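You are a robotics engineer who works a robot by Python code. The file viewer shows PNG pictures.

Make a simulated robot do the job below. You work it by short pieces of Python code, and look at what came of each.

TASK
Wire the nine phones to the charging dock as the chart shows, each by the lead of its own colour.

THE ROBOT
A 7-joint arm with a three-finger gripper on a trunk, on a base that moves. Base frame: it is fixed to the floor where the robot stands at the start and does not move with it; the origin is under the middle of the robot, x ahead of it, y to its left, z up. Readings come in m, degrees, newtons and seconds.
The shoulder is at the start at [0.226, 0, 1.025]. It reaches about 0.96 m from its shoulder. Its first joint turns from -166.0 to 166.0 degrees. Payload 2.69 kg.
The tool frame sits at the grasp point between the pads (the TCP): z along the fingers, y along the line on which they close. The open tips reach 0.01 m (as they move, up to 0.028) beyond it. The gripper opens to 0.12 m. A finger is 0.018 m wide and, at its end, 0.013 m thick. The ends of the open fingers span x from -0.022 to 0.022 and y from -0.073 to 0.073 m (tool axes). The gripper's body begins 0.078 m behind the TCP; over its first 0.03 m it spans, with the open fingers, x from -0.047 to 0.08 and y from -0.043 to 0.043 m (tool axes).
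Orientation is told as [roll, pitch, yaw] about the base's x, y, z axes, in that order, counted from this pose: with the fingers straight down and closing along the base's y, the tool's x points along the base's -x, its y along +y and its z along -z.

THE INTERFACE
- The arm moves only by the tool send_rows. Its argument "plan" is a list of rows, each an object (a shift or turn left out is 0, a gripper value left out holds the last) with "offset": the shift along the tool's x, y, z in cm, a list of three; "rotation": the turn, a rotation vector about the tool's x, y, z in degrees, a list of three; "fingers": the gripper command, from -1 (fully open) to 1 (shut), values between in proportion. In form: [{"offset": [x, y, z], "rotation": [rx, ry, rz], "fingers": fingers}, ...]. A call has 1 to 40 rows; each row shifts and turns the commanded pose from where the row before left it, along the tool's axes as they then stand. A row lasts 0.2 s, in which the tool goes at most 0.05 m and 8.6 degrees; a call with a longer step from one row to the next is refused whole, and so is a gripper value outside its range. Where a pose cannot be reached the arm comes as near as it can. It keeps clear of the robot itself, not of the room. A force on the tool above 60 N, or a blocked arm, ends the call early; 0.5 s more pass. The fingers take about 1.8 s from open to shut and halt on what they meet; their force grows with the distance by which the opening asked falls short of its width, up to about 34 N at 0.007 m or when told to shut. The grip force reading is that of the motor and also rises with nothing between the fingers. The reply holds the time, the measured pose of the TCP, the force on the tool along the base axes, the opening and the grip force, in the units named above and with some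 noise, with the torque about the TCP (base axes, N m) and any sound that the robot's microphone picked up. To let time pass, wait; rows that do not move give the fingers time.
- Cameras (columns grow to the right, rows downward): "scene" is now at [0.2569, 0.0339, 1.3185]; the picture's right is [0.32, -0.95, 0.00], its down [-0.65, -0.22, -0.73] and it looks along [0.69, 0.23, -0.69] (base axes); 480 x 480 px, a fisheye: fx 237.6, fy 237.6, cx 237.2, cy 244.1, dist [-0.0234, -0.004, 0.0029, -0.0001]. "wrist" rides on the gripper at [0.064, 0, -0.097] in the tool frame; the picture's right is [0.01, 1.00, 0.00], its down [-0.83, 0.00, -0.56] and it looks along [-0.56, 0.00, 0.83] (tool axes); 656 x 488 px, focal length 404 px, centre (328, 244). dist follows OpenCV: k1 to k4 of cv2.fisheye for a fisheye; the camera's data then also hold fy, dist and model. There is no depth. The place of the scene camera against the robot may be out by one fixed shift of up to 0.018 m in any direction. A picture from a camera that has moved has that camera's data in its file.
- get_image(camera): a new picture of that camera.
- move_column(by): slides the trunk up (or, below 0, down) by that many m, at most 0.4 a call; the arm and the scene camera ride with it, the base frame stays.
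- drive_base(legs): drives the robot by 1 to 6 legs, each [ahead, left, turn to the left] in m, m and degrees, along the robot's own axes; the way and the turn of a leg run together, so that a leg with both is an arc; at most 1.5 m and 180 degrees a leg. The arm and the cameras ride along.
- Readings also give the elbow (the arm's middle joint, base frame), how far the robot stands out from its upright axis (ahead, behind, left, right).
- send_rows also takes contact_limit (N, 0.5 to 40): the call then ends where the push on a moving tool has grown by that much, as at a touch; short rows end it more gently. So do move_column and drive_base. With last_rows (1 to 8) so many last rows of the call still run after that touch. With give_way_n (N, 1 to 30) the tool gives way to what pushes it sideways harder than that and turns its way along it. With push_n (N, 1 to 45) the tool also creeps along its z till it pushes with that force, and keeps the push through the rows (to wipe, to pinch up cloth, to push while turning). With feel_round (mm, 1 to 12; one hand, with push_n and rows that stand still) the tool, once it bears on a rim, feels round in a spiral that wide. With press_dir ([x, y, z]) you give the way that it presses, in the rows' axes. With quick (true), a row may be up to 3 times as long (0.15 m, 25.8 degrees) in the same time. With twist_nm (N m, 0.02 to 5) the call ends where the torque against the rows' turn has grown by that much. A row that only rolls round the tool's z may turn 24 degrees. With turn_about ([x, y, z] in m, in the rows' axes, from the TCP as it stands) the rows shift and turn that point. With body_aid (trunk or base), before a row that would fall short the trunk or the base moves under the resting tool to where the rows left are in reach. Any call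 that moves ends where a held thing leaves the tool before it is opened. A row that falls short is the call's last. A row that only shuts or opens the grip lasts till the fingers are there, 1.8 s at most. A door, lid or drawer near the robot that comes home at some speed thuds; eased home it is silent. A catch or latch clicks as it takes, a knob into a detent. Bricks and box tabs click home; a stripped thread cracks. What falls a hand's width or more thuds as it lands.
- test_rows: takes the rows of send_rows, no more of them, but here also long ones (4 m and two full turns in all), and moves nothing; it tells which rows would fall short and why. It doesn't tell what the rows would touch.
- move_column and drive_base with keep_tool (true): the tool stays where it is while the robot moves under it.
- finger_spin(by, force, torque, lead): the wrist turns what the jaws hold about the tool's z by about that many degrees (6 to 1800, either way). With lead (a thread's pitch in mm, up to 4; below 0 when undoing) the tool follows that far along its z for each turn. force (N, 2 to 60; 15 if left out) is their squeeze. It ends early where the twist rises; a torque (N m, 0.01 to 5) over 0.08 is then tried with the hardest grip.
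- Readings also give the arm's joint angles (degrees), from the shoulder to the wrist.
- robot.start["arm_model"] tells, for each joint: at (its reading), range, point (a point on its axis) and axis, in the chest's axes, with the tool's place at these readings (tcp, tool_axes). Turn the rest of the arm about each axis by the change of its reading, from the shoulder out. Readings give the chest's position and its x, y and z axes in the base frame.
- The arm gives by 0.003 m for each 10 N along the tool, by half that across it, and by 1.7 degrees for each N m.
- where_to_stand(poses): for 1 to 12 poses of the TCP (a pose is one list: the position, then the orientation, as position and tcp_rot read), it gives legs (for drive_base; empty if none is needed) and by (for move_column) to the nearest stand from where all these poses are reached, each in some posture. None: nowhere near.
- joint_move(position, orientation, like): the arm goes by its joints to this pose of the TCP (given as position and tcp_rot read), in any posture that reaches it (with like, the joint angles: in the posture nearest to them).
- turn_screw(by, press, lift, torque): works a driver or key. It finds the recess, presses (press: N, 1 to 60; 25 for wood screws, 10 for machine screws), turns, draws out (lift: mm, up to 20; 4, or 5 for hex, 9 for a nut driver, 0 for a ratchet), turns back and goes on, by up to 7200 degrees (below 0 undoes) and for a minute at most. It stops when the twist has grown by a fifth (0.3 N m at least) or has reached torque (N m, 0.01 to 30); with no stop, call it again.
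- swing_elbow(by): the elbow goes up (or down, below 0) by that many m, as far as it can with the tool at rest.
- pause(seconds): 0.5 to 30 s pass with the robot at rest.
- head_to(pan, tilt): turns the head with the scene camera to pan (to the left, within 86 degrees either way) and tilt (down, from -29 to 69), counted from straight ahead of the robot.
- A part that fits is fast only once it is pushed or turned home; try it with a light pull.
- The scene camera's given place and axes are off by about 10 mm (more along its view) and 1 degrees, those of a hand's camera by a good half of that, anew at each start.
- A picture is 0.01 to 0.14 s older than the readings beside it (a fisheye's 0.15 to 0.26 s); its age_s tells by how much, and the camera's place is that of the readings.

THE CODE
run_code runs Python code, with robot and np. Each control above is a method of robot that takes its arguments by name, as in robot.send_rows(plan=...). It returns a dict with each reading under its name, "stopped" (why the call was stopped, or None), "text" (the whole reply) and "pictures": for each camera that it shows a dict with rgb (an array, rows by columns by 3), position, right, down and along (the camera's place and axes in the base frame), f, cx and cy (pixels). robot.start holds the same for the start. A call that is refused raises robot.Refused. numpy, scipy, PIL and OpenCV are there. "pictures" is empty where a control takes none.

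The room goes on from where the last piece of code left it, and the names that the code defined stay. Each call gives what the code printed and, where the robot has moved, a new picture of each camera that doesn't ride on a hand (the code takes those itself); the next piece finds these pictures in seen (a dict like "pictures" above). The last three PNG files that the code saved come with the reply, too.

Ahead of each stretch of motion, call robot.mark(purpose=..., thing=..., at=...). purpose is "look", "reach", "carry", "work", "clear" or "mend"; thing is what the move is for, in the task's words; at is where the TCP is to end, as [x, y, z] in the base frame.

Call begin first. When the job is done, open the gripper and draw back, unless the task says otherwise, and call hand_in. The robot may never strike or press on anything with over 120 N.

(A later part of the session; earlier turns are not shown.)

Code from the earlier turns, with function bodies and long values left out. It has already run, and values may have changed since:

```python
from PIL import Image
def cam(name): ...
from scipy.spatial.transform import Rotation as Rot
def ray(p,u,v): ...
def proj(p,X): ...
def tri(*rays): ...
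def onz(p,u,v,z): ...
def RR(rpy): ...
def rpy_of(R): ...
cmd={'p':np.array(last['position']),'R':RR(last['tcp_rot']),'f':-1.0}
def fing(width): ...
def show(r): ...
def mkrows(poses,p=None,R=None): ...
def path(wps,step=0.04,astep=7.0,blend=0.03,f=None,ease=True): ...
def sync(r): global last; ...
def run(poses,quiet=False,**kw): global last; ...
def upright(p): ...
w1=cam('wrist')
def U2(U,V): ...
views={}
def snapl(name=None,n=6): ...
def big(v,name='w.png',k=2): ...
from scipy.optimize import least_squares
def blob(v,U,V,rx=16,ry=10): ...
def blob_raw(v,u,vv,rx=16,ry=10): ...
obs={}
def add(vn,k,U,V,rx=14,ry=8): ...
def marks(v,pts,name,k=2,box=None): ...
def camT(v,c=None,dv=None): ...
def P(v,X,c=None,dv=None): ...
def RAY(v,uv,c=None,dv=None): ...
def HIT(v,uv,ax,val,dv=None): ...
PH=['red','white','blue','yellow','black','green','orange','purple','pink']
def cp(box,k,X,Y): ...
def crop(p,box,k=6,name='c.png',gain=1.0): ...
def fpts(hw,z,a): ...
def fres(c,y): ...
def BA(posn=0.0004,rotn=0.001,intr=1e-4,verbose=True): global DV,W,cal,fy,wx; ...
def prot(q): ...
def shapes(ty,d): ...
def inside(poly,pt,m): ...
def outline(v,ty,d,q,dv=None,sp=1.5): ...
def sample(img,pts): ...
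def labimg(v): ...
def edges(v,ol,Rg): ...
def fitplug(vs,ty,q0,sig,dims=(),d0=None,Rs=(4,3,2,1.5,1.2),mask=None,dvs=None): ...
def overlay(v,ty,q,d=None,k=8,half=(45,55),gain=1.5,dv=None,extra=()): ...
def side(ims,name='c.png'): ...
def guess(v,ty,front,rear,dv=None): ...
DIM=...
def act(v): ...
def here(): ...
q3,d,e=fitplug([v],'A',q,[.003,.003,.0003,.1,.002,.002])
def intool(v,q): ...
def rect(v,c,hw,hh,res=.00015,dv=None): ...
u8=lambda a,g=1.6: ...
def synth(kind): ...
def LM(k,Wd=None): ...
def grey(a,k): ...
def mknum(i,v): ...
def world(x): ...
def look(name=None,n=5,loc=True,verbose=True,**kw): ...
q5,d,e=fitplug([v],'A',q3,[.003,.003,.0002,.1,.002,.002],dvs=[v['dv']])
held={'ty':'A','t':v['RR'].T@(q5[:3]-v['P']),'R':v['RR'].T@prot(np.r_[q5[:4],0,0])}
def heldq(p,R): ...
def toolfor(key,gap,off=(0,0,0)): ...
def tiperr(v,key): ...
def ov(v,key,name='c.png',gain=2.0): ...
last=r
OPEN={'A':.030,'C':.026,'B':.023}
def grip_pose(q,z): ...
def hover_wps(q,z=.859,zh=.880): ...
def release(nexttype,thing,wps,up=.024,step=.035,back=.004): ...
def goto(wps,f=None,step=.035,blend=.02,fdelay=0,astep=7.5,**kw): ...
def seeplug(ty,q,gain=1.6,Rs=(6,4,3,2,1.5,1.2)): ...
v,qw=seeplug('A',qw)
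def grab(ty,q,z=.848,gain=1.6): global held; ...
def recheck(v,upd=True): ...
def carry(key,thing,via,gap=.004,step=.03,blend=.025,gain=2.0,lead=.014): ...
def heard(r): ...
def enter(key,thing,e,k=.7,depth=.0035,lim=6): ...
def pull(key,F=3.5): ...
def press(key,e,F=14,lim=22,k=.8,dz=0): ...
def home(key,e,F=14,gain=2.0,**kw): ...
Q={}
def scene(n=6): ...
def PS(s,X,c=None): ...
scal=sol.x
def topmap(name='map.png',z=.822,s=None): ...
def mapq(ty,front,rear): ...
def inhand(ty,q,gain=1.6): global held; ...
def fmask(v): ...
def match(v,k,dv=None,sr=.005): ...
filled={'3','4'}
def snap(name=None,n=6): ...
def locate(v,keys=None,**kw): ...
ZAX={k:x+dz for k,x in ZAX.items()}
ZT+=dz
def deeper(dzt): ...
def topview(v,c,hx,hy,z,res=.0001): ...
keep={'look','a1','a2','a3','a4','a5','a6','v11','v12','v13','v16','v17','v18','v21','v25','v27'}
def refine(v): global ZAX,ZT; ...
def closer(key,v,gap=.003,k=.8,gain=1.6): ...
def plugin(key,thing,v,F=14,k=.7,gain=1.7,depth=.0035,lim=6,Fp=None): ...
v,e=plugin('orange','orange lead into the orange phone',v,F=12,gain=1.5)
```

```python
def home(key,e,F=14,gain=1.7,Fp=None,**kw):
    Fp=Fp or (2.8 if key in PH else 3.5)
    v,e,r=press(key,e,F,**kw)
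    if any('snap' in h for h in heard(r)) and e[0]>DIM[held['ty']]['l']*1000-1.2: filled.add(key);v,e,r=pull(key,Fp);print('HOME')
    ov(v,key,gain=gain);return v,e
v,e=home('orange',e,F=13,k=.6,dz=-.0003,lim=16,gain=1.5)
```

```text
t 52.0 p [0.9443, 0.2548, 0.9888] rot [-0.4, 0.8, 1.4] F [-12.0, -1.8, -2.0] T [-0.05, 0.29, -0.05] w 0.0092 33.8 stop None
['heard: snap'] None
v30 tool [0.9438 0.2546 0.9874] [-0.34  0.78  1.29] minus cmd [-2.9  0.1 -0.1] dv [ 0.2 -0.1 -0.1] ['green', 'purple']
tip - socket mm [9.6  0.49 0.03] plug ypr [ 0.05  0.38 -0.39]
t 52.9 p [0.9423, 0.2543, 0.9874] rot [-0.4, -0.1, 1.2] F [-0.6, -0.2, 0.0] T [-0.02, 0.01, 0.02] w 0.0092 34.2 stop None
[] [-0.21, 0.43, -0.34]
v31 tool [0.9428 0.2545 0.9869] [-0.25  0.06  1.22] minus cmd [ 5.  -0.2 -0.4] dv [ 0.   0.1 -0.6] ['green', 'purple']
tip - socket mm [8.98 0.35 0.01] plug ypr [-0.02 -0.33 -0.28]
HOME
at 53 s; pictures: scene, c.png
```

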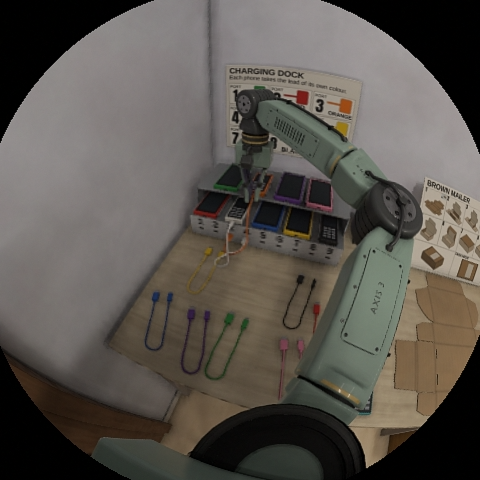

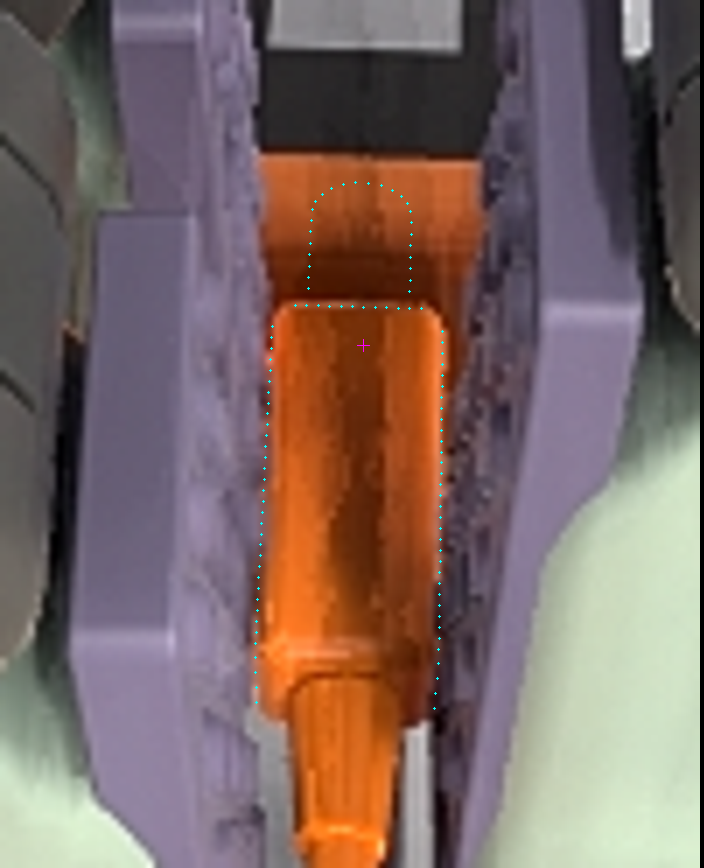

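```python
side([topview(views[n],W['orange']+[.005,0,0],.03,.012,W['orange'][2]+.0075) for n in('v28','v29','v30','v31')],'c1.png')
q=Q['yeA'].copy();q[2]=ZAX['A'];q[4:]=0
g,R=grip_pose(q,.861)
wps=release('A','orange lead',[([g[0]+.01,g[1],.995],R),(g+[0,0,.03],R),(g,R)])
robot.mark(purpose='reach',thing='yellow lead, dock plug',at=list(grip_pose(q,.848)[0]))
goto(wps,f=fing(OPEN['A']),fdelay=2,blend=.035,step=.04)
v,q=seeplug('A',q)
```

```text
t 56.0 p [0.829, 0.3507, 0.8625] rot [0.1, 0.2, -0.8] F [-0.3, 0.4, 0.2] T [-0.01, -0.01, 0.03] w 0.0302 0.0 stop None
v32 tool [0.8275 0.3507 0.862 ] [ 0.07  0.19 -0.61] minus cmd [-1.3 -0.2  1. ] dv [ 0.4 -0.3  0.1] ['2', 'n2', 'n3', 'n4']
plug [ 0.8521  0.3503  0.8223 -0.0095  0.0016 -0.0002] yaw -0.5 res 0.24 moved [-0.5 -0.3  0.4]
at 56 s; pictures: scene, c1.png, w1.png, c.png
```

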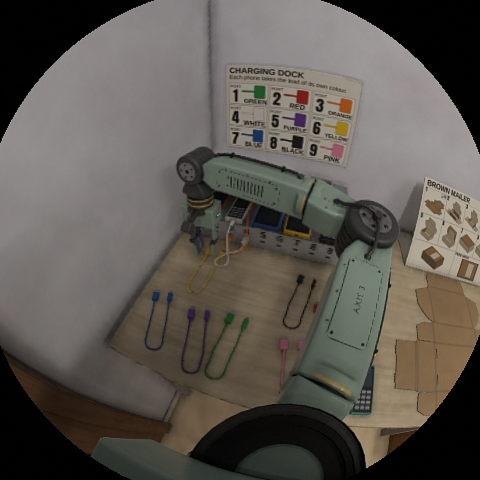

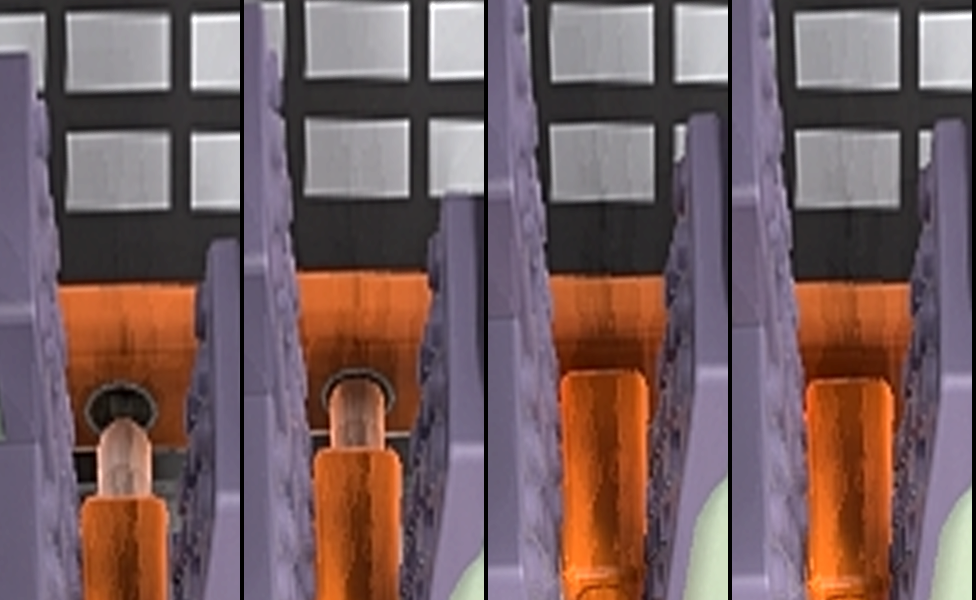

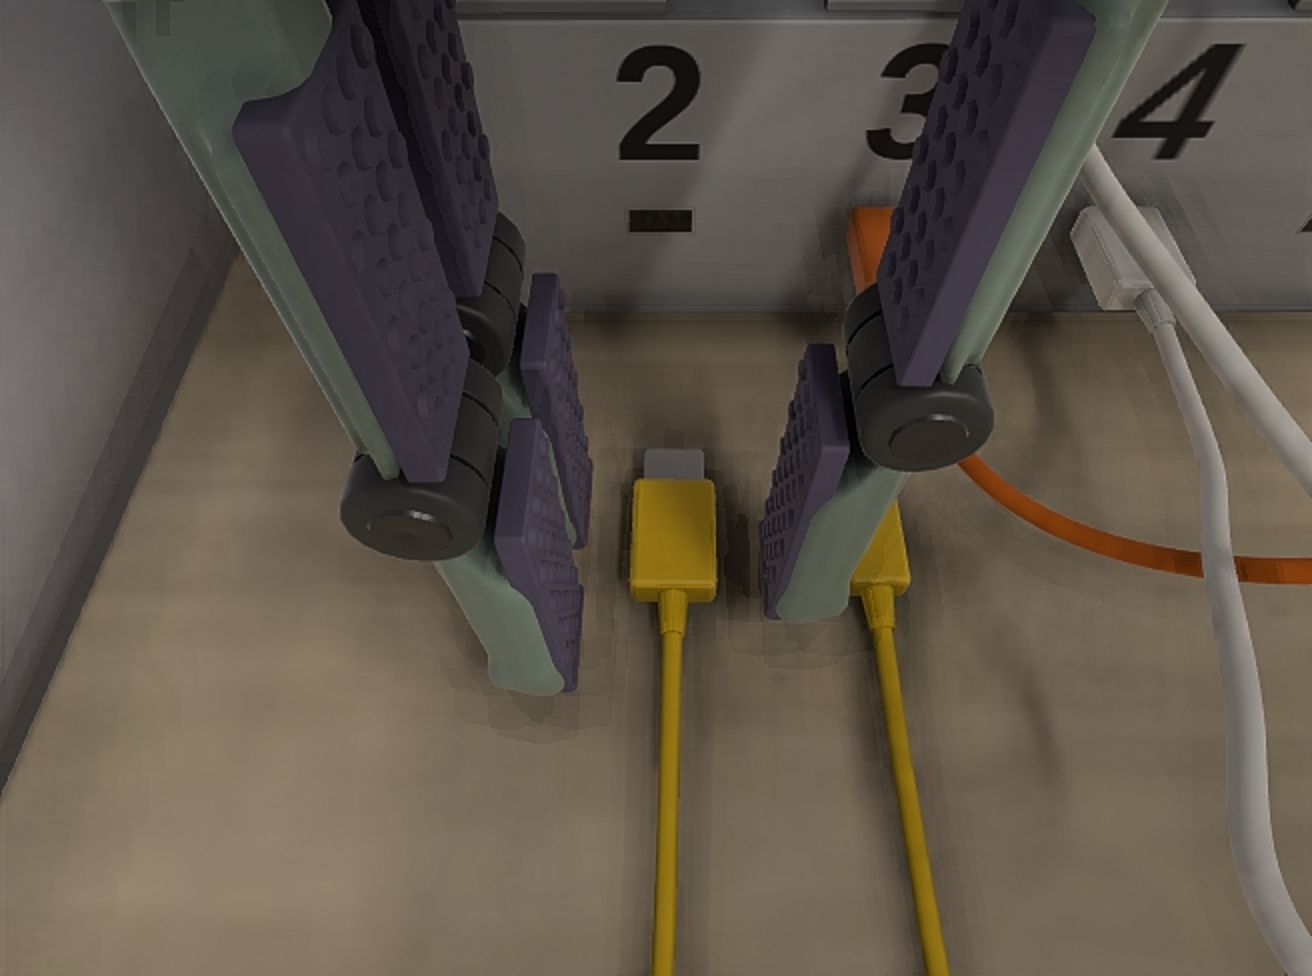

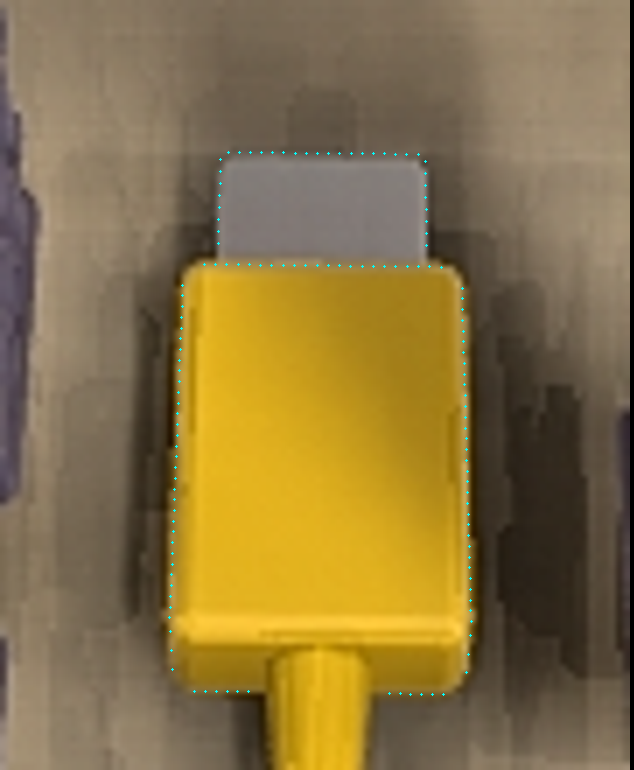

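```python
v=grab('A',q,z=.8484)
wps=[([.825,.354,.90],[0,0,0]),([.76,.36,1.03],[0,0,0]),([.745,.335,1.10],[0,0,0]),([.76,.15,1.11],[0,0,0])]
print(robot.test_rows(plan=mkrows(path(wps,step=.035,blend=.04)))['text'])
```

```text
t 57.3 p [0.8285, 0.3517, 0.8481] rot [0.1, 0.1, -0.8] F [0.1, 0.1, 0.2] T [0.0, 0.03, -0.01] w 0.0302 0.1 stop None
t 58.3 p [0.8285, 0.3517, 0.848] rot [0.2, 0.1, -0.2] F [0.1, -0.3, 0.0] T [-0.02, 0.0, 0.02] w 0.0161 33.9 stop None
v33 tool [0.8292 0.3508 0.8476] [-0.    0.17 -0.18] minus cmd [ 0.9  0.2 -0.8] dv [-0.3 -0.5  0.2] ['2', 'n2']
gripped [ 0.8521  0.3505  0.8224 -0.0187  0.0028  0.0001] shift mm [-0.02  0.16  0.08] in tool [-0.0229 -0.0002  0.0252] yaw -0.89 res 0.3 w 0.0161
every row is in reach
at 58 s; pictures: scene, w1.png, c.png
```

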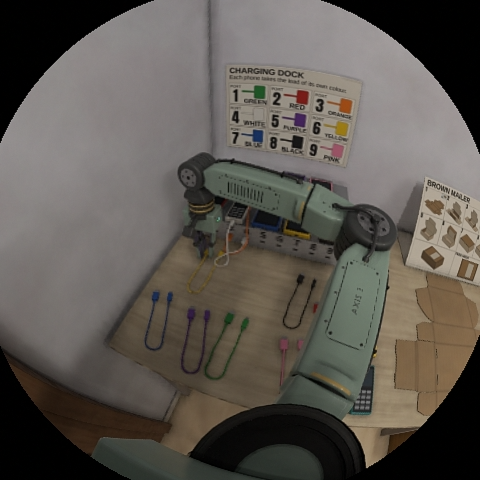

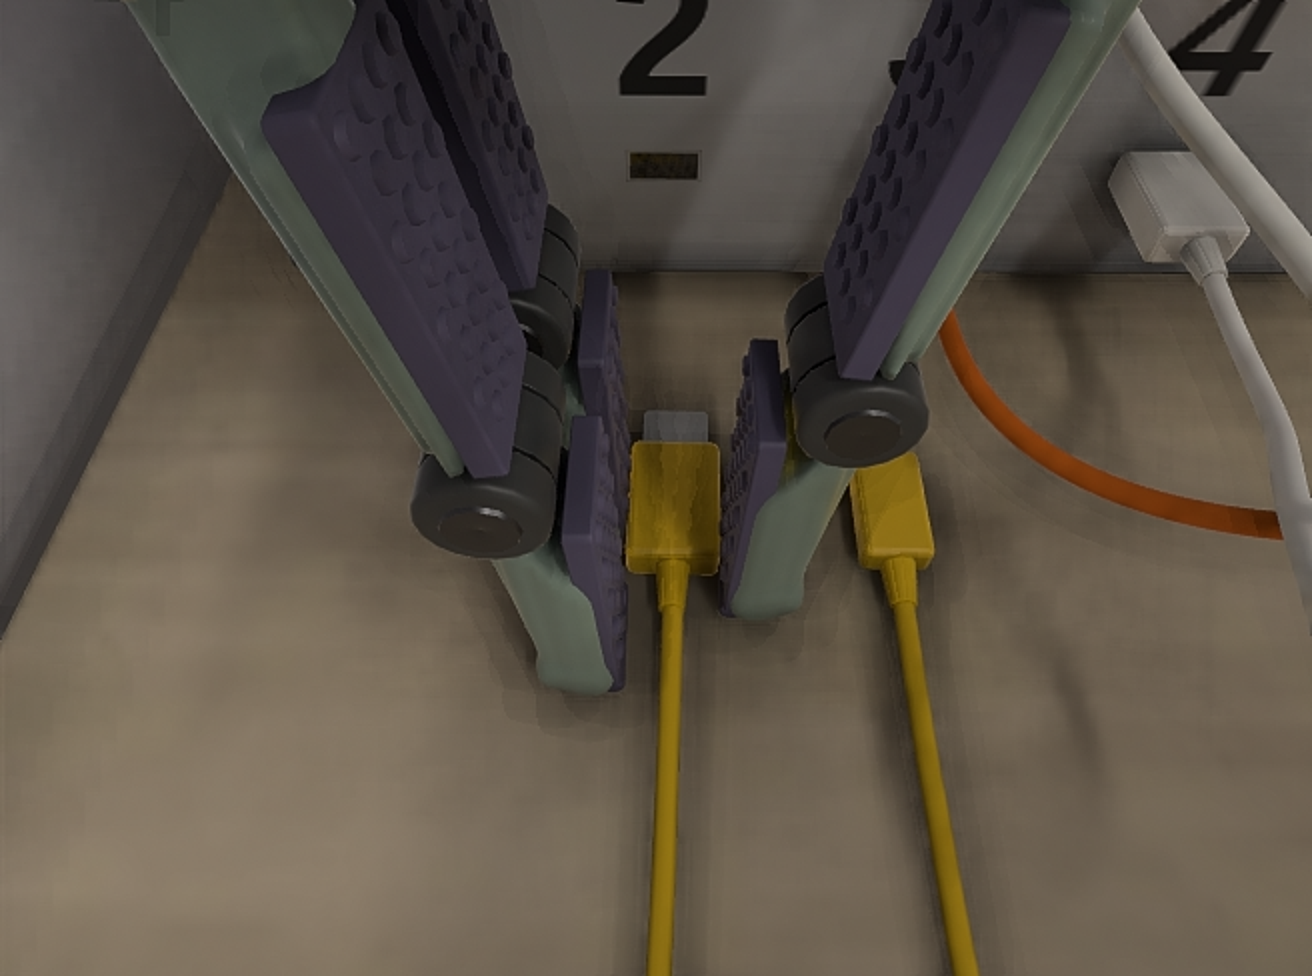

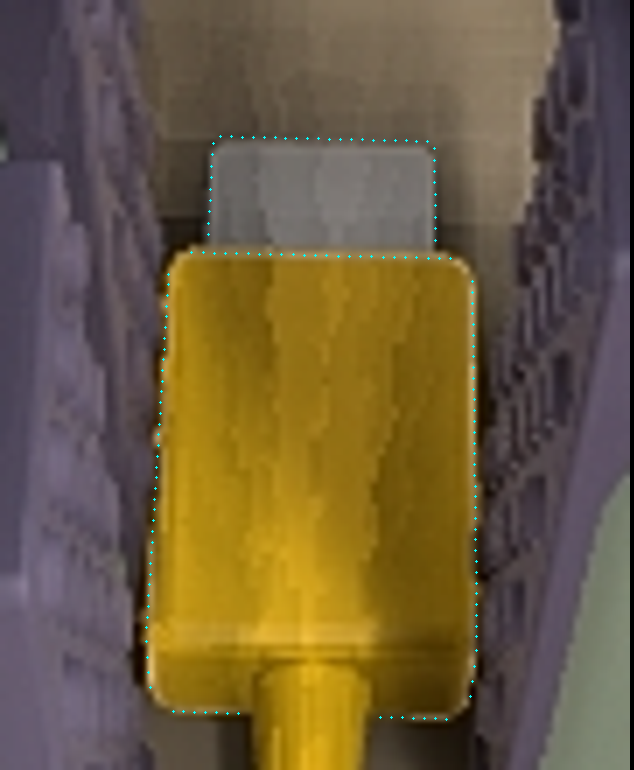

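```python
robot.mark(purpose='carry',thing='yellow lead to dock port 6',at=[.87,.161,.872])
goto([([.825,.354,.90],[0,0,0]),([.76,.36,1.02],[0,0,0]),([.745,.35,1.07],[0,0,0])],blend=.04)
def scrop(name='s.png',box=(110,130,390,410),k=4):
    s=scene();Image.fromarray(u8(s['rgb'].astype(float),1.4)).crop(box).resize(((box[2]-box[0])*k,(box[3]-box[1])*k),Image.BICUBIC).save(name);return s
scrop();v=look();big(v)
```

```text
t 60.5 p [0.7444, 0.3513, 1.0724] rot [0.0, -0.1, -0.2] F [-0.2, 0.8, 0.1] T [0.03, 0.0, 0.02] w 0.0161 34.2 stop None
v34 tool [0.7428 0.3506 1.0705] [ 0.17 -0.13 -0.11] minus cmd [-2.2  0.6  0.5] dv [-0.9 -0.6  0.7] ['6', '7', '8', 'blue', 'yellow', 'green', 'purple', 'n6', 'n8']
at 62 s; pictures: scene, s.png, w.png
```

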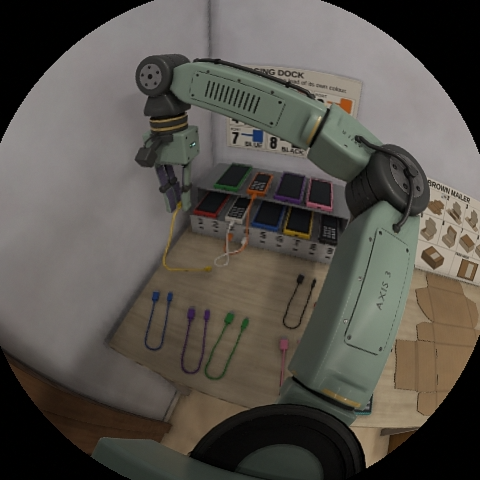

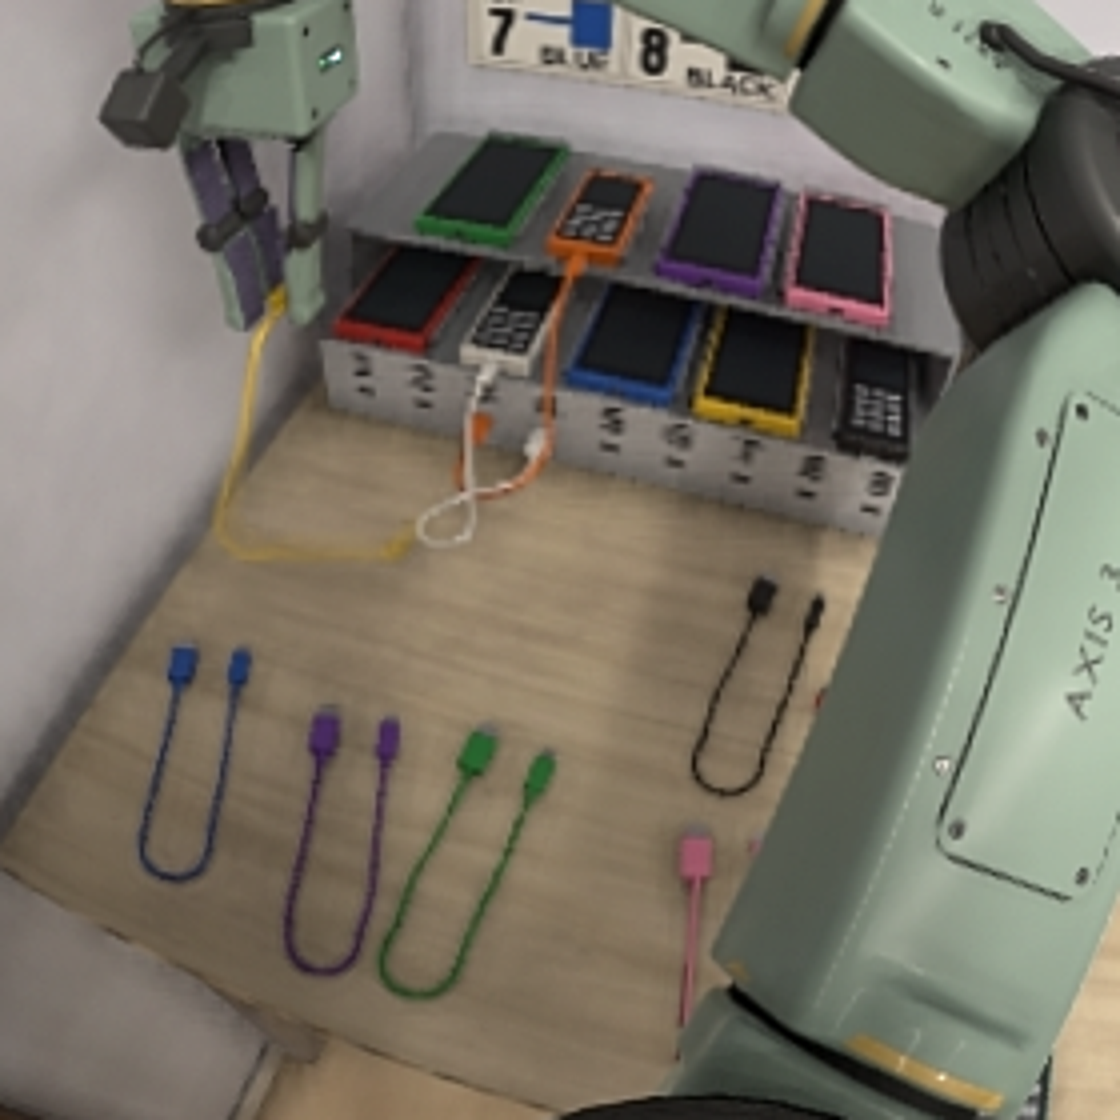

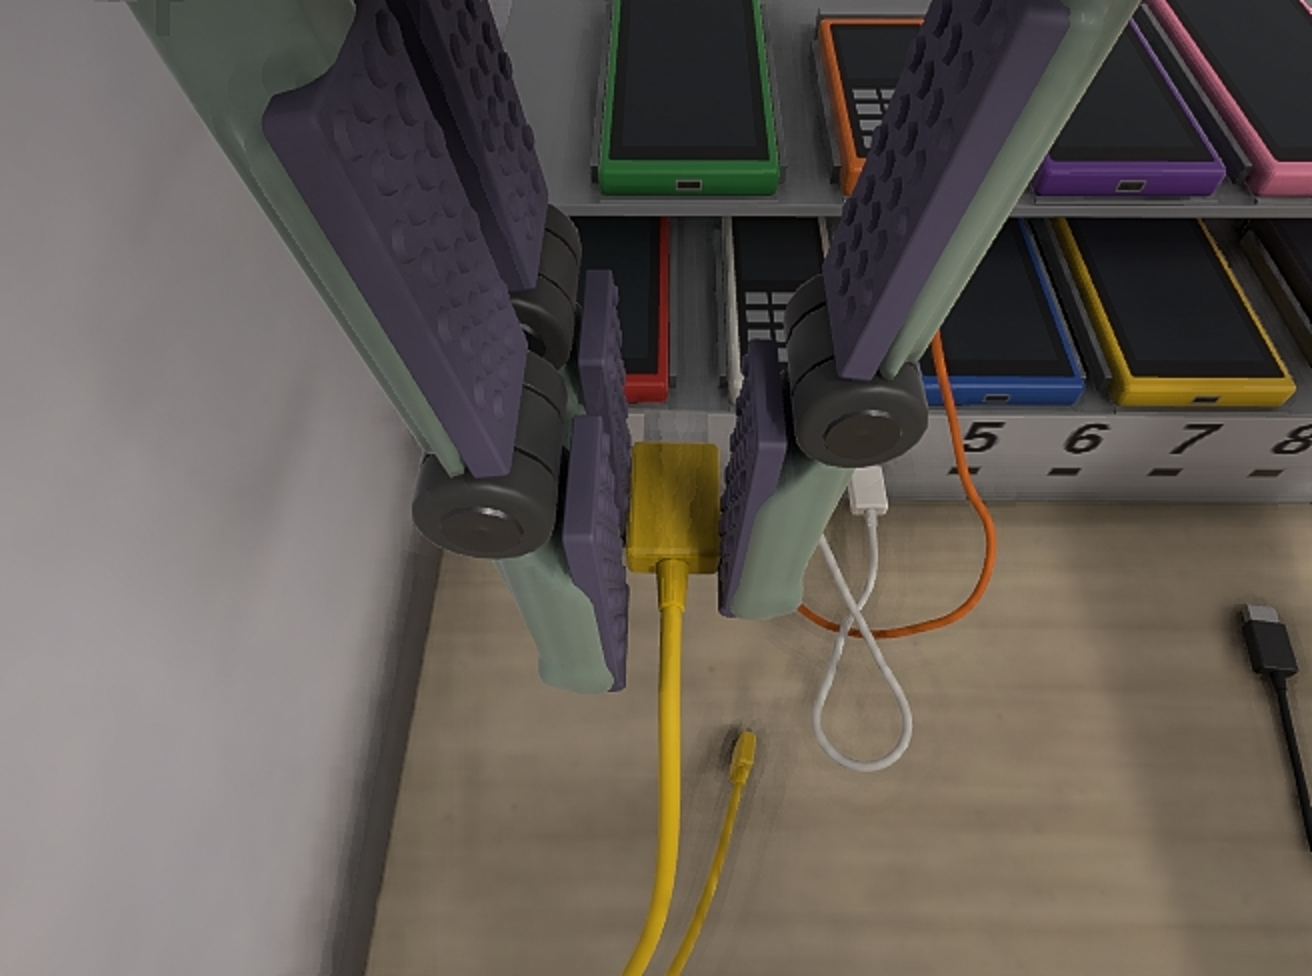

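```python
def SRAY(s,u,v_):
    C=np.array([s['right'],s['down'],s['along']]).T;o=s['position']+C@scal[:3];C=C@Rot.from_rotvec(scal[3:]).as_matrix()
    s2=dict(s,position=o,right=C[:,0],down=C[:,1],along=C[:,2]);return ray(s2,u,v_)
s=scene()
print('C plug',tri(SRAY(s,110+400/4,130+547/4),RAY(v,U2(743,752),dv=v['dv'])))
o,d=SRAY(s,110+228/4,130+548/4)
for y in(.34,.35,.36,.37): print('hinge if y',y,o+d*(y-o[1])/d[1])
for tgt in([.66,.15,.86],[.74,.12,.86],[.66,.27,.86]):
  for yw in(-80,-100,-120,-150):
    rows=mkrows([(np.array([tgt[0],tgt[1],1.0]),RR([0,0,yw/2]),None),(np.array(tgt),RR([0,0,yw]),None)])
    print(tgt,yw,robot.test_rows(plan=rows)['text'][:230])
```

```text
C plug (array([0.7734, 0.3186, 0.8376]), [2.8, 2.8])
hinge if y 0.34 [0.6437 0.34   0.9706]
hinge if y 0.35 [0.6541 0.35   0.9553]
hinge if y 0.36 [0.6646 0.36   0.9399]
hinge if y 0.37 [0.675  0.37   0.9246]
[0.66, 0.15, 0.86] -80 every row is in reach
[0.66, 0.15, 0.86] -100 would fall short: row 2 (row 2: joint 2, 7 at its end (1 is at the shoulder); short by 0.009 m and 3.0 degrees; another posture of the arm reaches the last pose; with body_aid the robot looks for a place from which the rows are in
[0.66, 0.15, 0.86] -120 would fall short: row 2 (row 2: joint 2, 7 at its end (1 is at the shoulder); short by 0.049 m and 21.0 degrees; another posture of the arm reaches the last pose; with body_aid the robot looks for a place from which the rows are i
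[0.66, 0.15, 0.86] -150 would fall short: row 2 (row 2: joint 2, 7 at its end (1 is at the shoulder); short by 0.093 m and 50.0 degrees; another posture of the arm reaches the last pose; with body_aid the robot looks for a place from which the rows are i
[0.74, 0.12, 0.86] -80 every row is in reach
[0.74, 0.12, 0.86] -100 every row is in reach
[0.74, 0.12, 0.86] -120 would fall short: row 2 (row 2: joint 2, 7 at its end (1 is at the shoulder); short by 0.021 m and 10.0 degrees; another posture of the arm reaches the last pose; with body_aid the robot looks for a place from which the rows are i
[0.74, 0.12, 0.86] -150 would fall short: row 2 (row 2: joint 2, 7 at its end (1 is at the shoulder); short by 0.071 m and 38.0 degrees; another posture of the arm reaches the last pose; with body_aid the robot looks for a place from which the rows are i
[0.66, 0.27, 0.86] -80 every row is in reach
[0.66, 0.27, 0.86] -100 would fall short: row 2 (row 2: joint 2, 7 at its end (1 is at the shoulder); short by 0.051 m and 19.0 degrees; another posture of the arm reaches the last pose; with body_aid the robot looks for a place from which the rows are i
[0.66, 0.27, 0.86] -120 would fall short: row 2 (row 2: joint 2, 7 at its end (1 is at the shoulder); short by 0.087 m and 37.0 degrees; another posture of the arm reaches the last pose; with body_aid the robot looks for a place from which the rows are i
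[0.66, 0.27, 0.86] -150 would fall short: row 2 (row 2: joint 2, 7 at its end (1 is at the shoulder); short by 0.124 m and 66.0 degrees; another posture of the arm reaches the last pose; with body_aid the robot looks for a place from which the rows are i
at 62 s; pictures: scene
```

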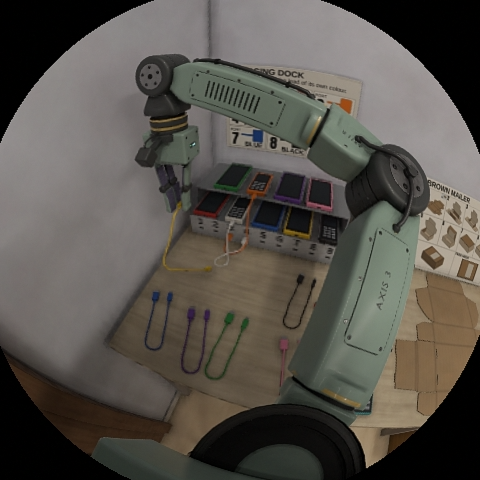

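```python
robot.mark(purpose='carry',thing='yellow lead, laid clear of the white loop',at=[.855,.39,.849])
goto([([.80,.385,1.075],[0,0,0]),([.84,.39,1.03],[0,0,0]),([.855,.39,.90],[0,0,0]),([.855,.39,.856],[0,0,0])],blend=.04,step=.03)
v=look();big(v);topmap();
```

```text
t 64.7 p [0.8573, 0.3899, 0.8561] rot [-0.1, -0.2, -0.3] F [0.8, 0.3, -0.4] T [-0.01, 0.03, -0.02] w 0.0161 34.0 stop None
v35 tool [0.8563 0.3901 0.8566] [ 0.01 -0.14 -0.25] minus cmd [1.3 0.1 0.6] dv [-1.7  0.4  0.9] ['1', 'red', 'n3']
at 65 s; pictures: scene, w.png, map.png
```

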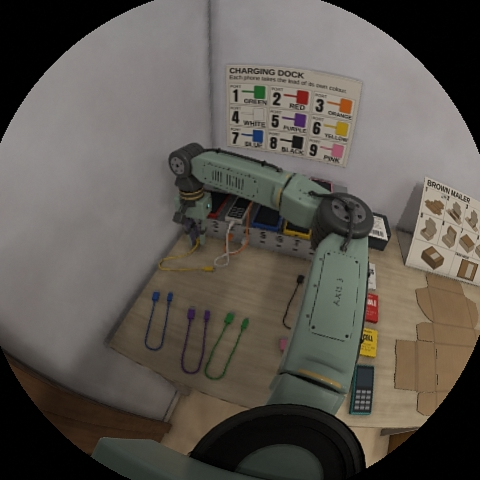

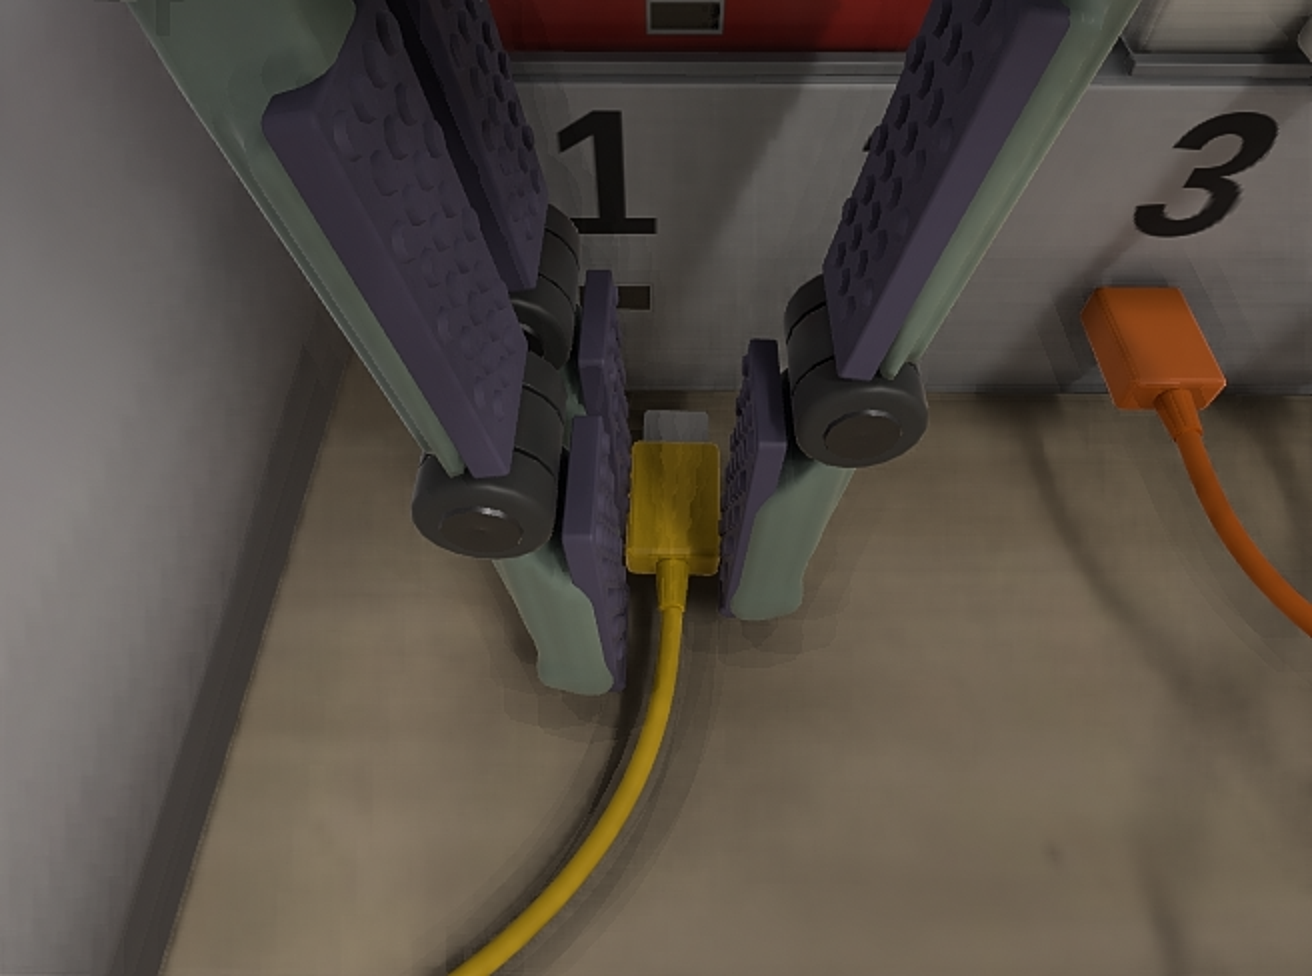

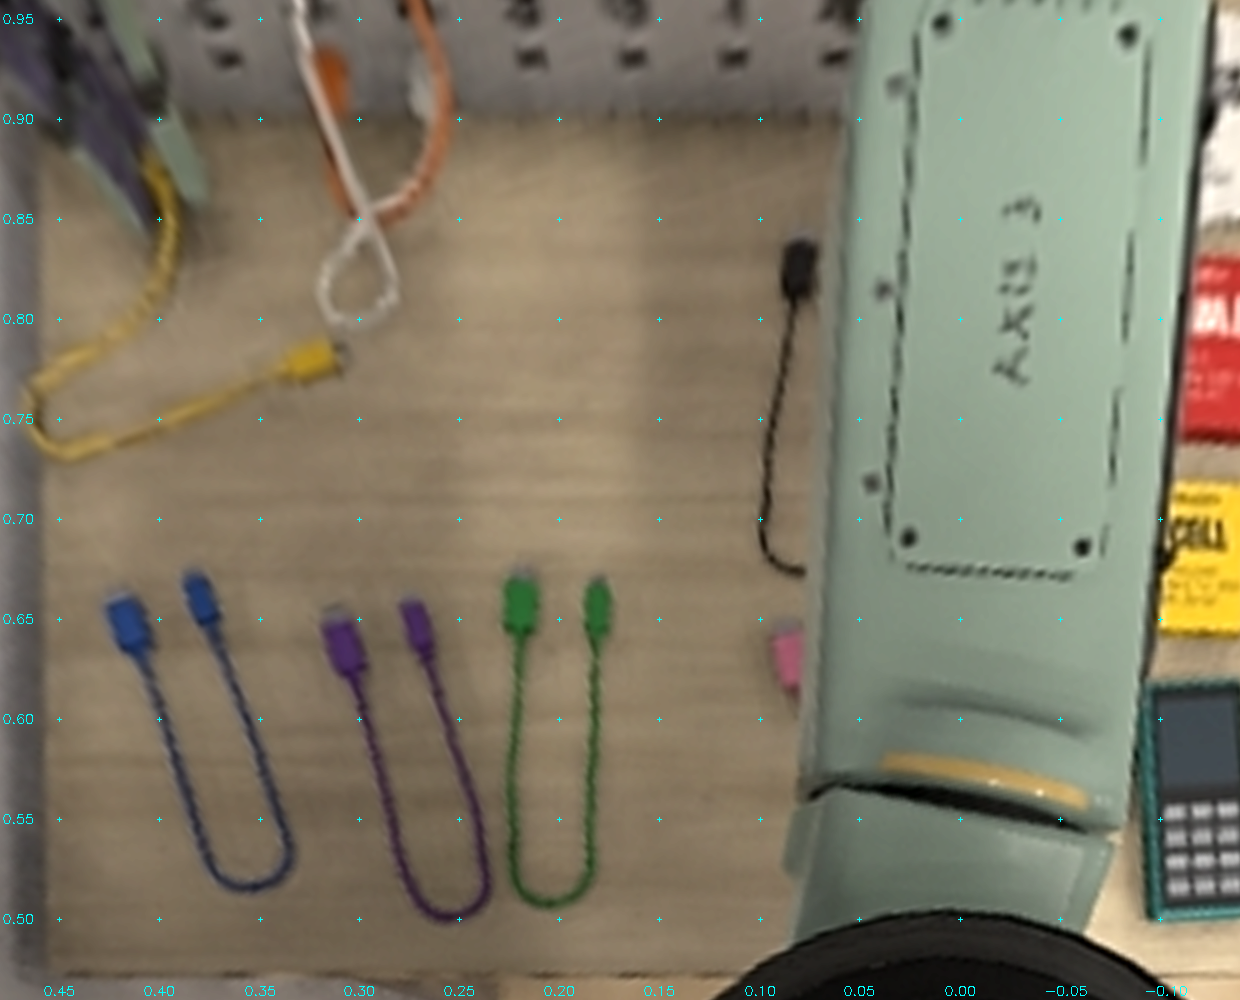

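```python
run(path([([.8563,.3895,.8487],None)],step=.005),contact_limit=3)
if last['stopped']: cmd['p']=np.array([.8563,.3895,.849])
q=Q['purA'].copy();q[2]=ZAX['A'];q[4:]=0
g,R=grip_pose(q,.861)
wps=release('A','yellow lead',[([.80,.385,.90],None),([g[0]+.03,g[1]+.015,.90],R),(g+[0,0,.02],R),(g,R)],up=.03)
robot.mark(purpose='reach',thing='purple lead, dock plug',at=list(grip_pose(q,.848)[0]))
goto(wps,f=fing(OPEN['A']),blend=.03,step=.04)
print(last['joint angles'])
v,q=seeplug('A',q);topmap();
```

```text
t 65.5 p [0.8566, 0.3892, 0.8492] rot [-0.1, -0.1, -0.3] F [-0.1, -0.5, 0.4] T [0.0, -0.01, -0.02] w 0.0161 33.4 stop None
t 68.8 p [0.6259, 0.3035, 0.8618] rot [-0.1, 0.0, 16.7] F [0.4, 0.3, -0.8] T [0.0, 0.06, -0.02] w 0.0301 0.0 stop None
[26.0, 98.6, -80.3, 135.5, 103.0, -90.6, 93.7]
no landmarks
v36 tool [0.6265 0.3033 0.8606] [-0.01  0.04 16.67] minus cmd [ 0.9 -1.1 -0.4] dv [0. 0. 0.] []
plug [ 0.6499  0.3121  0.8216  0.2769  0.0006 -0.    ] yaw 15.9 res 0.16 moved [ 1.5  0.9 -0.3]
at 69 s; pictures: scene, w1.png, c.png, map.png
```

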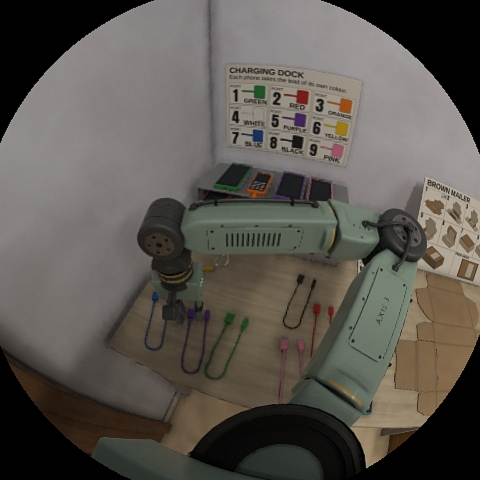

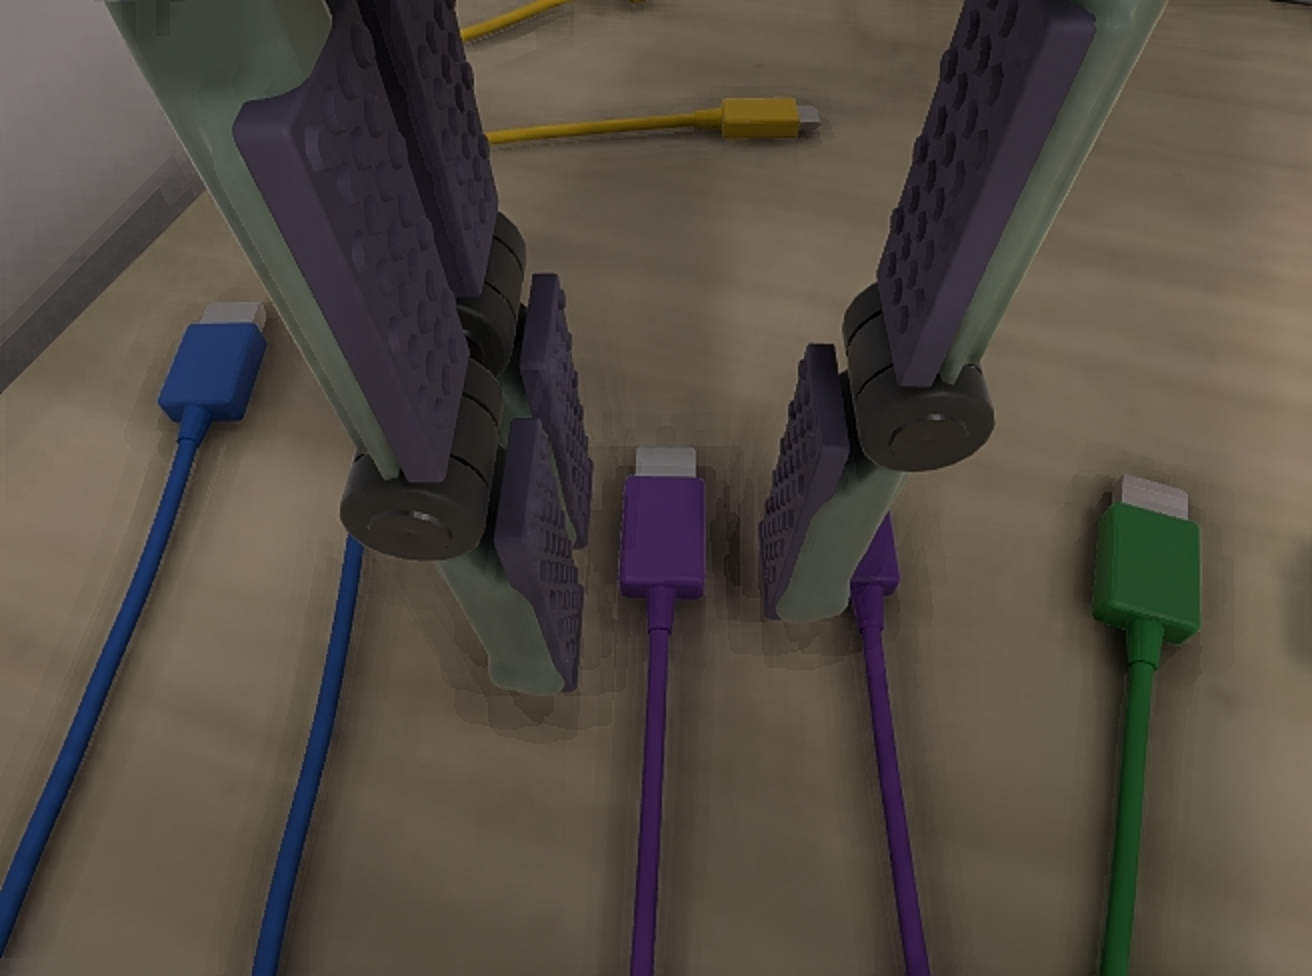

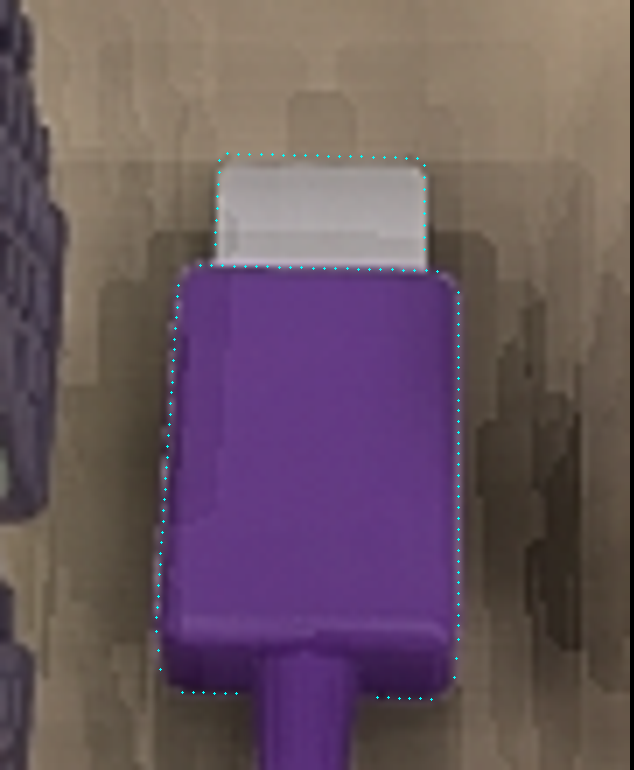

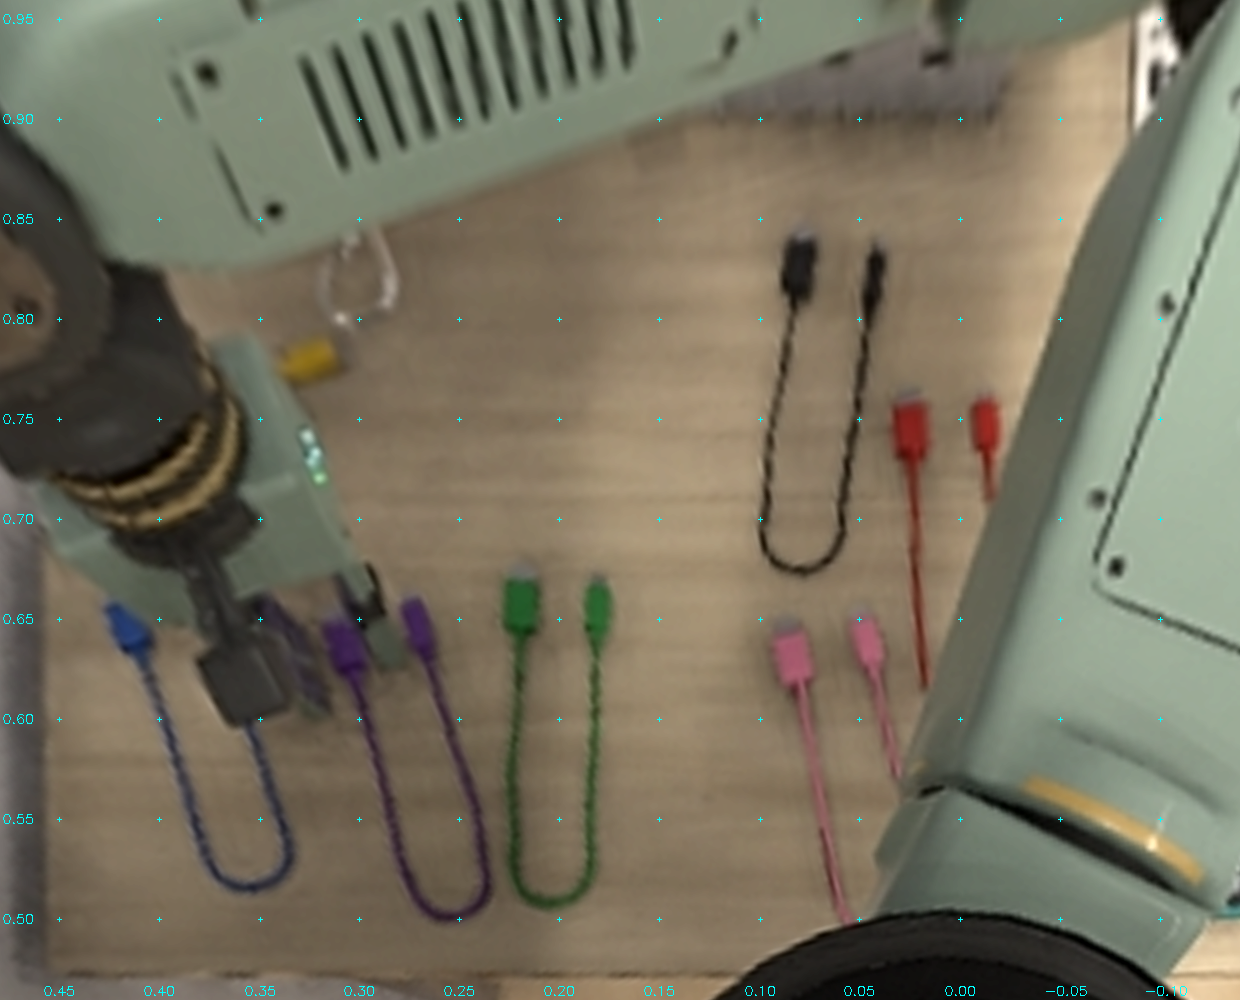

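```python
def zfree(v,ty,q):
    q=q.copy();q[4:]=0;out=[]
    for mk in(None,lambda o:o[0]==0 and abs(o[5][1])>.7,lambda o:o[0]==0 and abs(o[5][1])<.7 or o[0]==0 and o[5][1]>.7):
        qq,d,e=fitplug([v],ty,q,[.004,.004,.004,.1,.0005,.0005],dvs=[v['dv']],mask=mk,Rs=(3,2,1.5,1.2));out.append(round((qq[2]-ZAX[ty])*1000,2))
    return out
for n,q_ in [('a3',q3),('a4',q3),('a5',q5),('v11',qw),('v12',qw),('v32',Q['yeA']),('v33',Q['yeA'])]:
    x=views[n];locate(x,verbose=False,store=False);print(n,zfree(x,'A',q_))
print('now',zfree(v,'A',q))
```

```text
a3 [np.float64(0.19), np.float64(-0.08), np.float64(1.21)]
a4 [np.float64(0.55), np.float64(0.0), np.float64(1.23)]
a5 [np.float64(0.21), np.float64(0.24), np.float64(0.99)]
v11 [np.float64(0.9), np.float64(0.57), np.float64(1.51)]
v12 [np.float64(0.58), np.float64(0.52), np.float64(1.0)]
v32 [np.float64(1.04), np.float64(0.62), np.float64(2.1)]
v33 [np.float64(1.15), np.float64(1.46), np.float64(1.27)]
now [np.float64(-0.83), np.float64(-0.32), np.float64(-0.99)]
at 69 s; pictures: none, as the robot has not moved
```

```python
locate(w1,store=False,posn=.004,rotn=.003,sr=.012,verbose=False)
q0=guess(v,'A',(227,326),(202,404));Q['blueA']=np.r_[q0[:2],ZAX['A'],q0[3:]]
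for nm in('blueC','purA','purC','grA','grC','pinkA','pinkC','redA','redC'):
    ty=nm[-1];q0=Q[nm].copy();q0[2]=ZAX[ty];q0[4:]=0
    Q[nm],d,e=fitplug([w1],ty,q0,[.003,.003,.00005,.1,.0005,.0005],dvs=[w1['dv']],Rs=(2,1.5,1.2));print(nm,Q[nm][:4],round(e,2))
def locplugs(v,names):
    A=[];B=[]
    for nm in names:
        ty=nm[-1];qq,d,e=fitplug([v],ty,Q[nm],[.004,.004,.00005,.1,.0005,.0005],dvs=[np.zeros(6)],Rs=(6,4,3,2,1.5,1.2))
        c=lambda x:x[:3]-.011*prot(x)[:,0]
        A.append(c(Q[nm]));B.append(P(v,c(qq)));print(' ',nm,((qq-Q[nm])[:3]*1000).round(2),round(e,2))
    f=lambda x:np.r_[((P(v,np.array(A),dv=x)-np.array(B))/.8).ravel(),x[:3]/.0012,x[3:]/.001]
    sol=least_squares(f,np.zeros(6),x_scale=1e-3);print('dv',(sol.x*1000).round(2),'res',(sol.fun[:-6]*.8).round(1))
    v['dv']=sol.x;v['P']=v['p']+sol.x[:3];return sol.x
locplugs(v,['purA','grA'])
```

```text
blueC [0.6694 0.3828 0.8214 0.3583] 0.27
purA [0.6471 0.3105 0.8219 0.2915] 0.29
purC [0.6569 0.2738 0.8214 0.2885] 0.23
grA [ 0.6678  0.2186  0.8219 -0.0299] 0.25
grC [ 0.6657  0.1807  0.8214 -0.0294] 0.16
pinkA [0.6414 0.0856 0.8219 0.2092] 0.13
pinkC [0.6492 0.0487 0.8214 0.2127] 0.17
redA [0.7558 0.0252 0.8219 0.0554] 0.19
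redC [ 0.7576 -0.0126  0.8214  0.0489] 0.3
  purA [ 2.71  1.58 -0.03] 0.14
  grA [ 2.41  1.17 -0.05] 0.27
dv [-2.1  -1.58 -0.47 -0.22  0.2  -0.03] res [ 0.1 -0.5 -0.2  0.1]
at 69 s; pictures: none, as the robot has not moved
```

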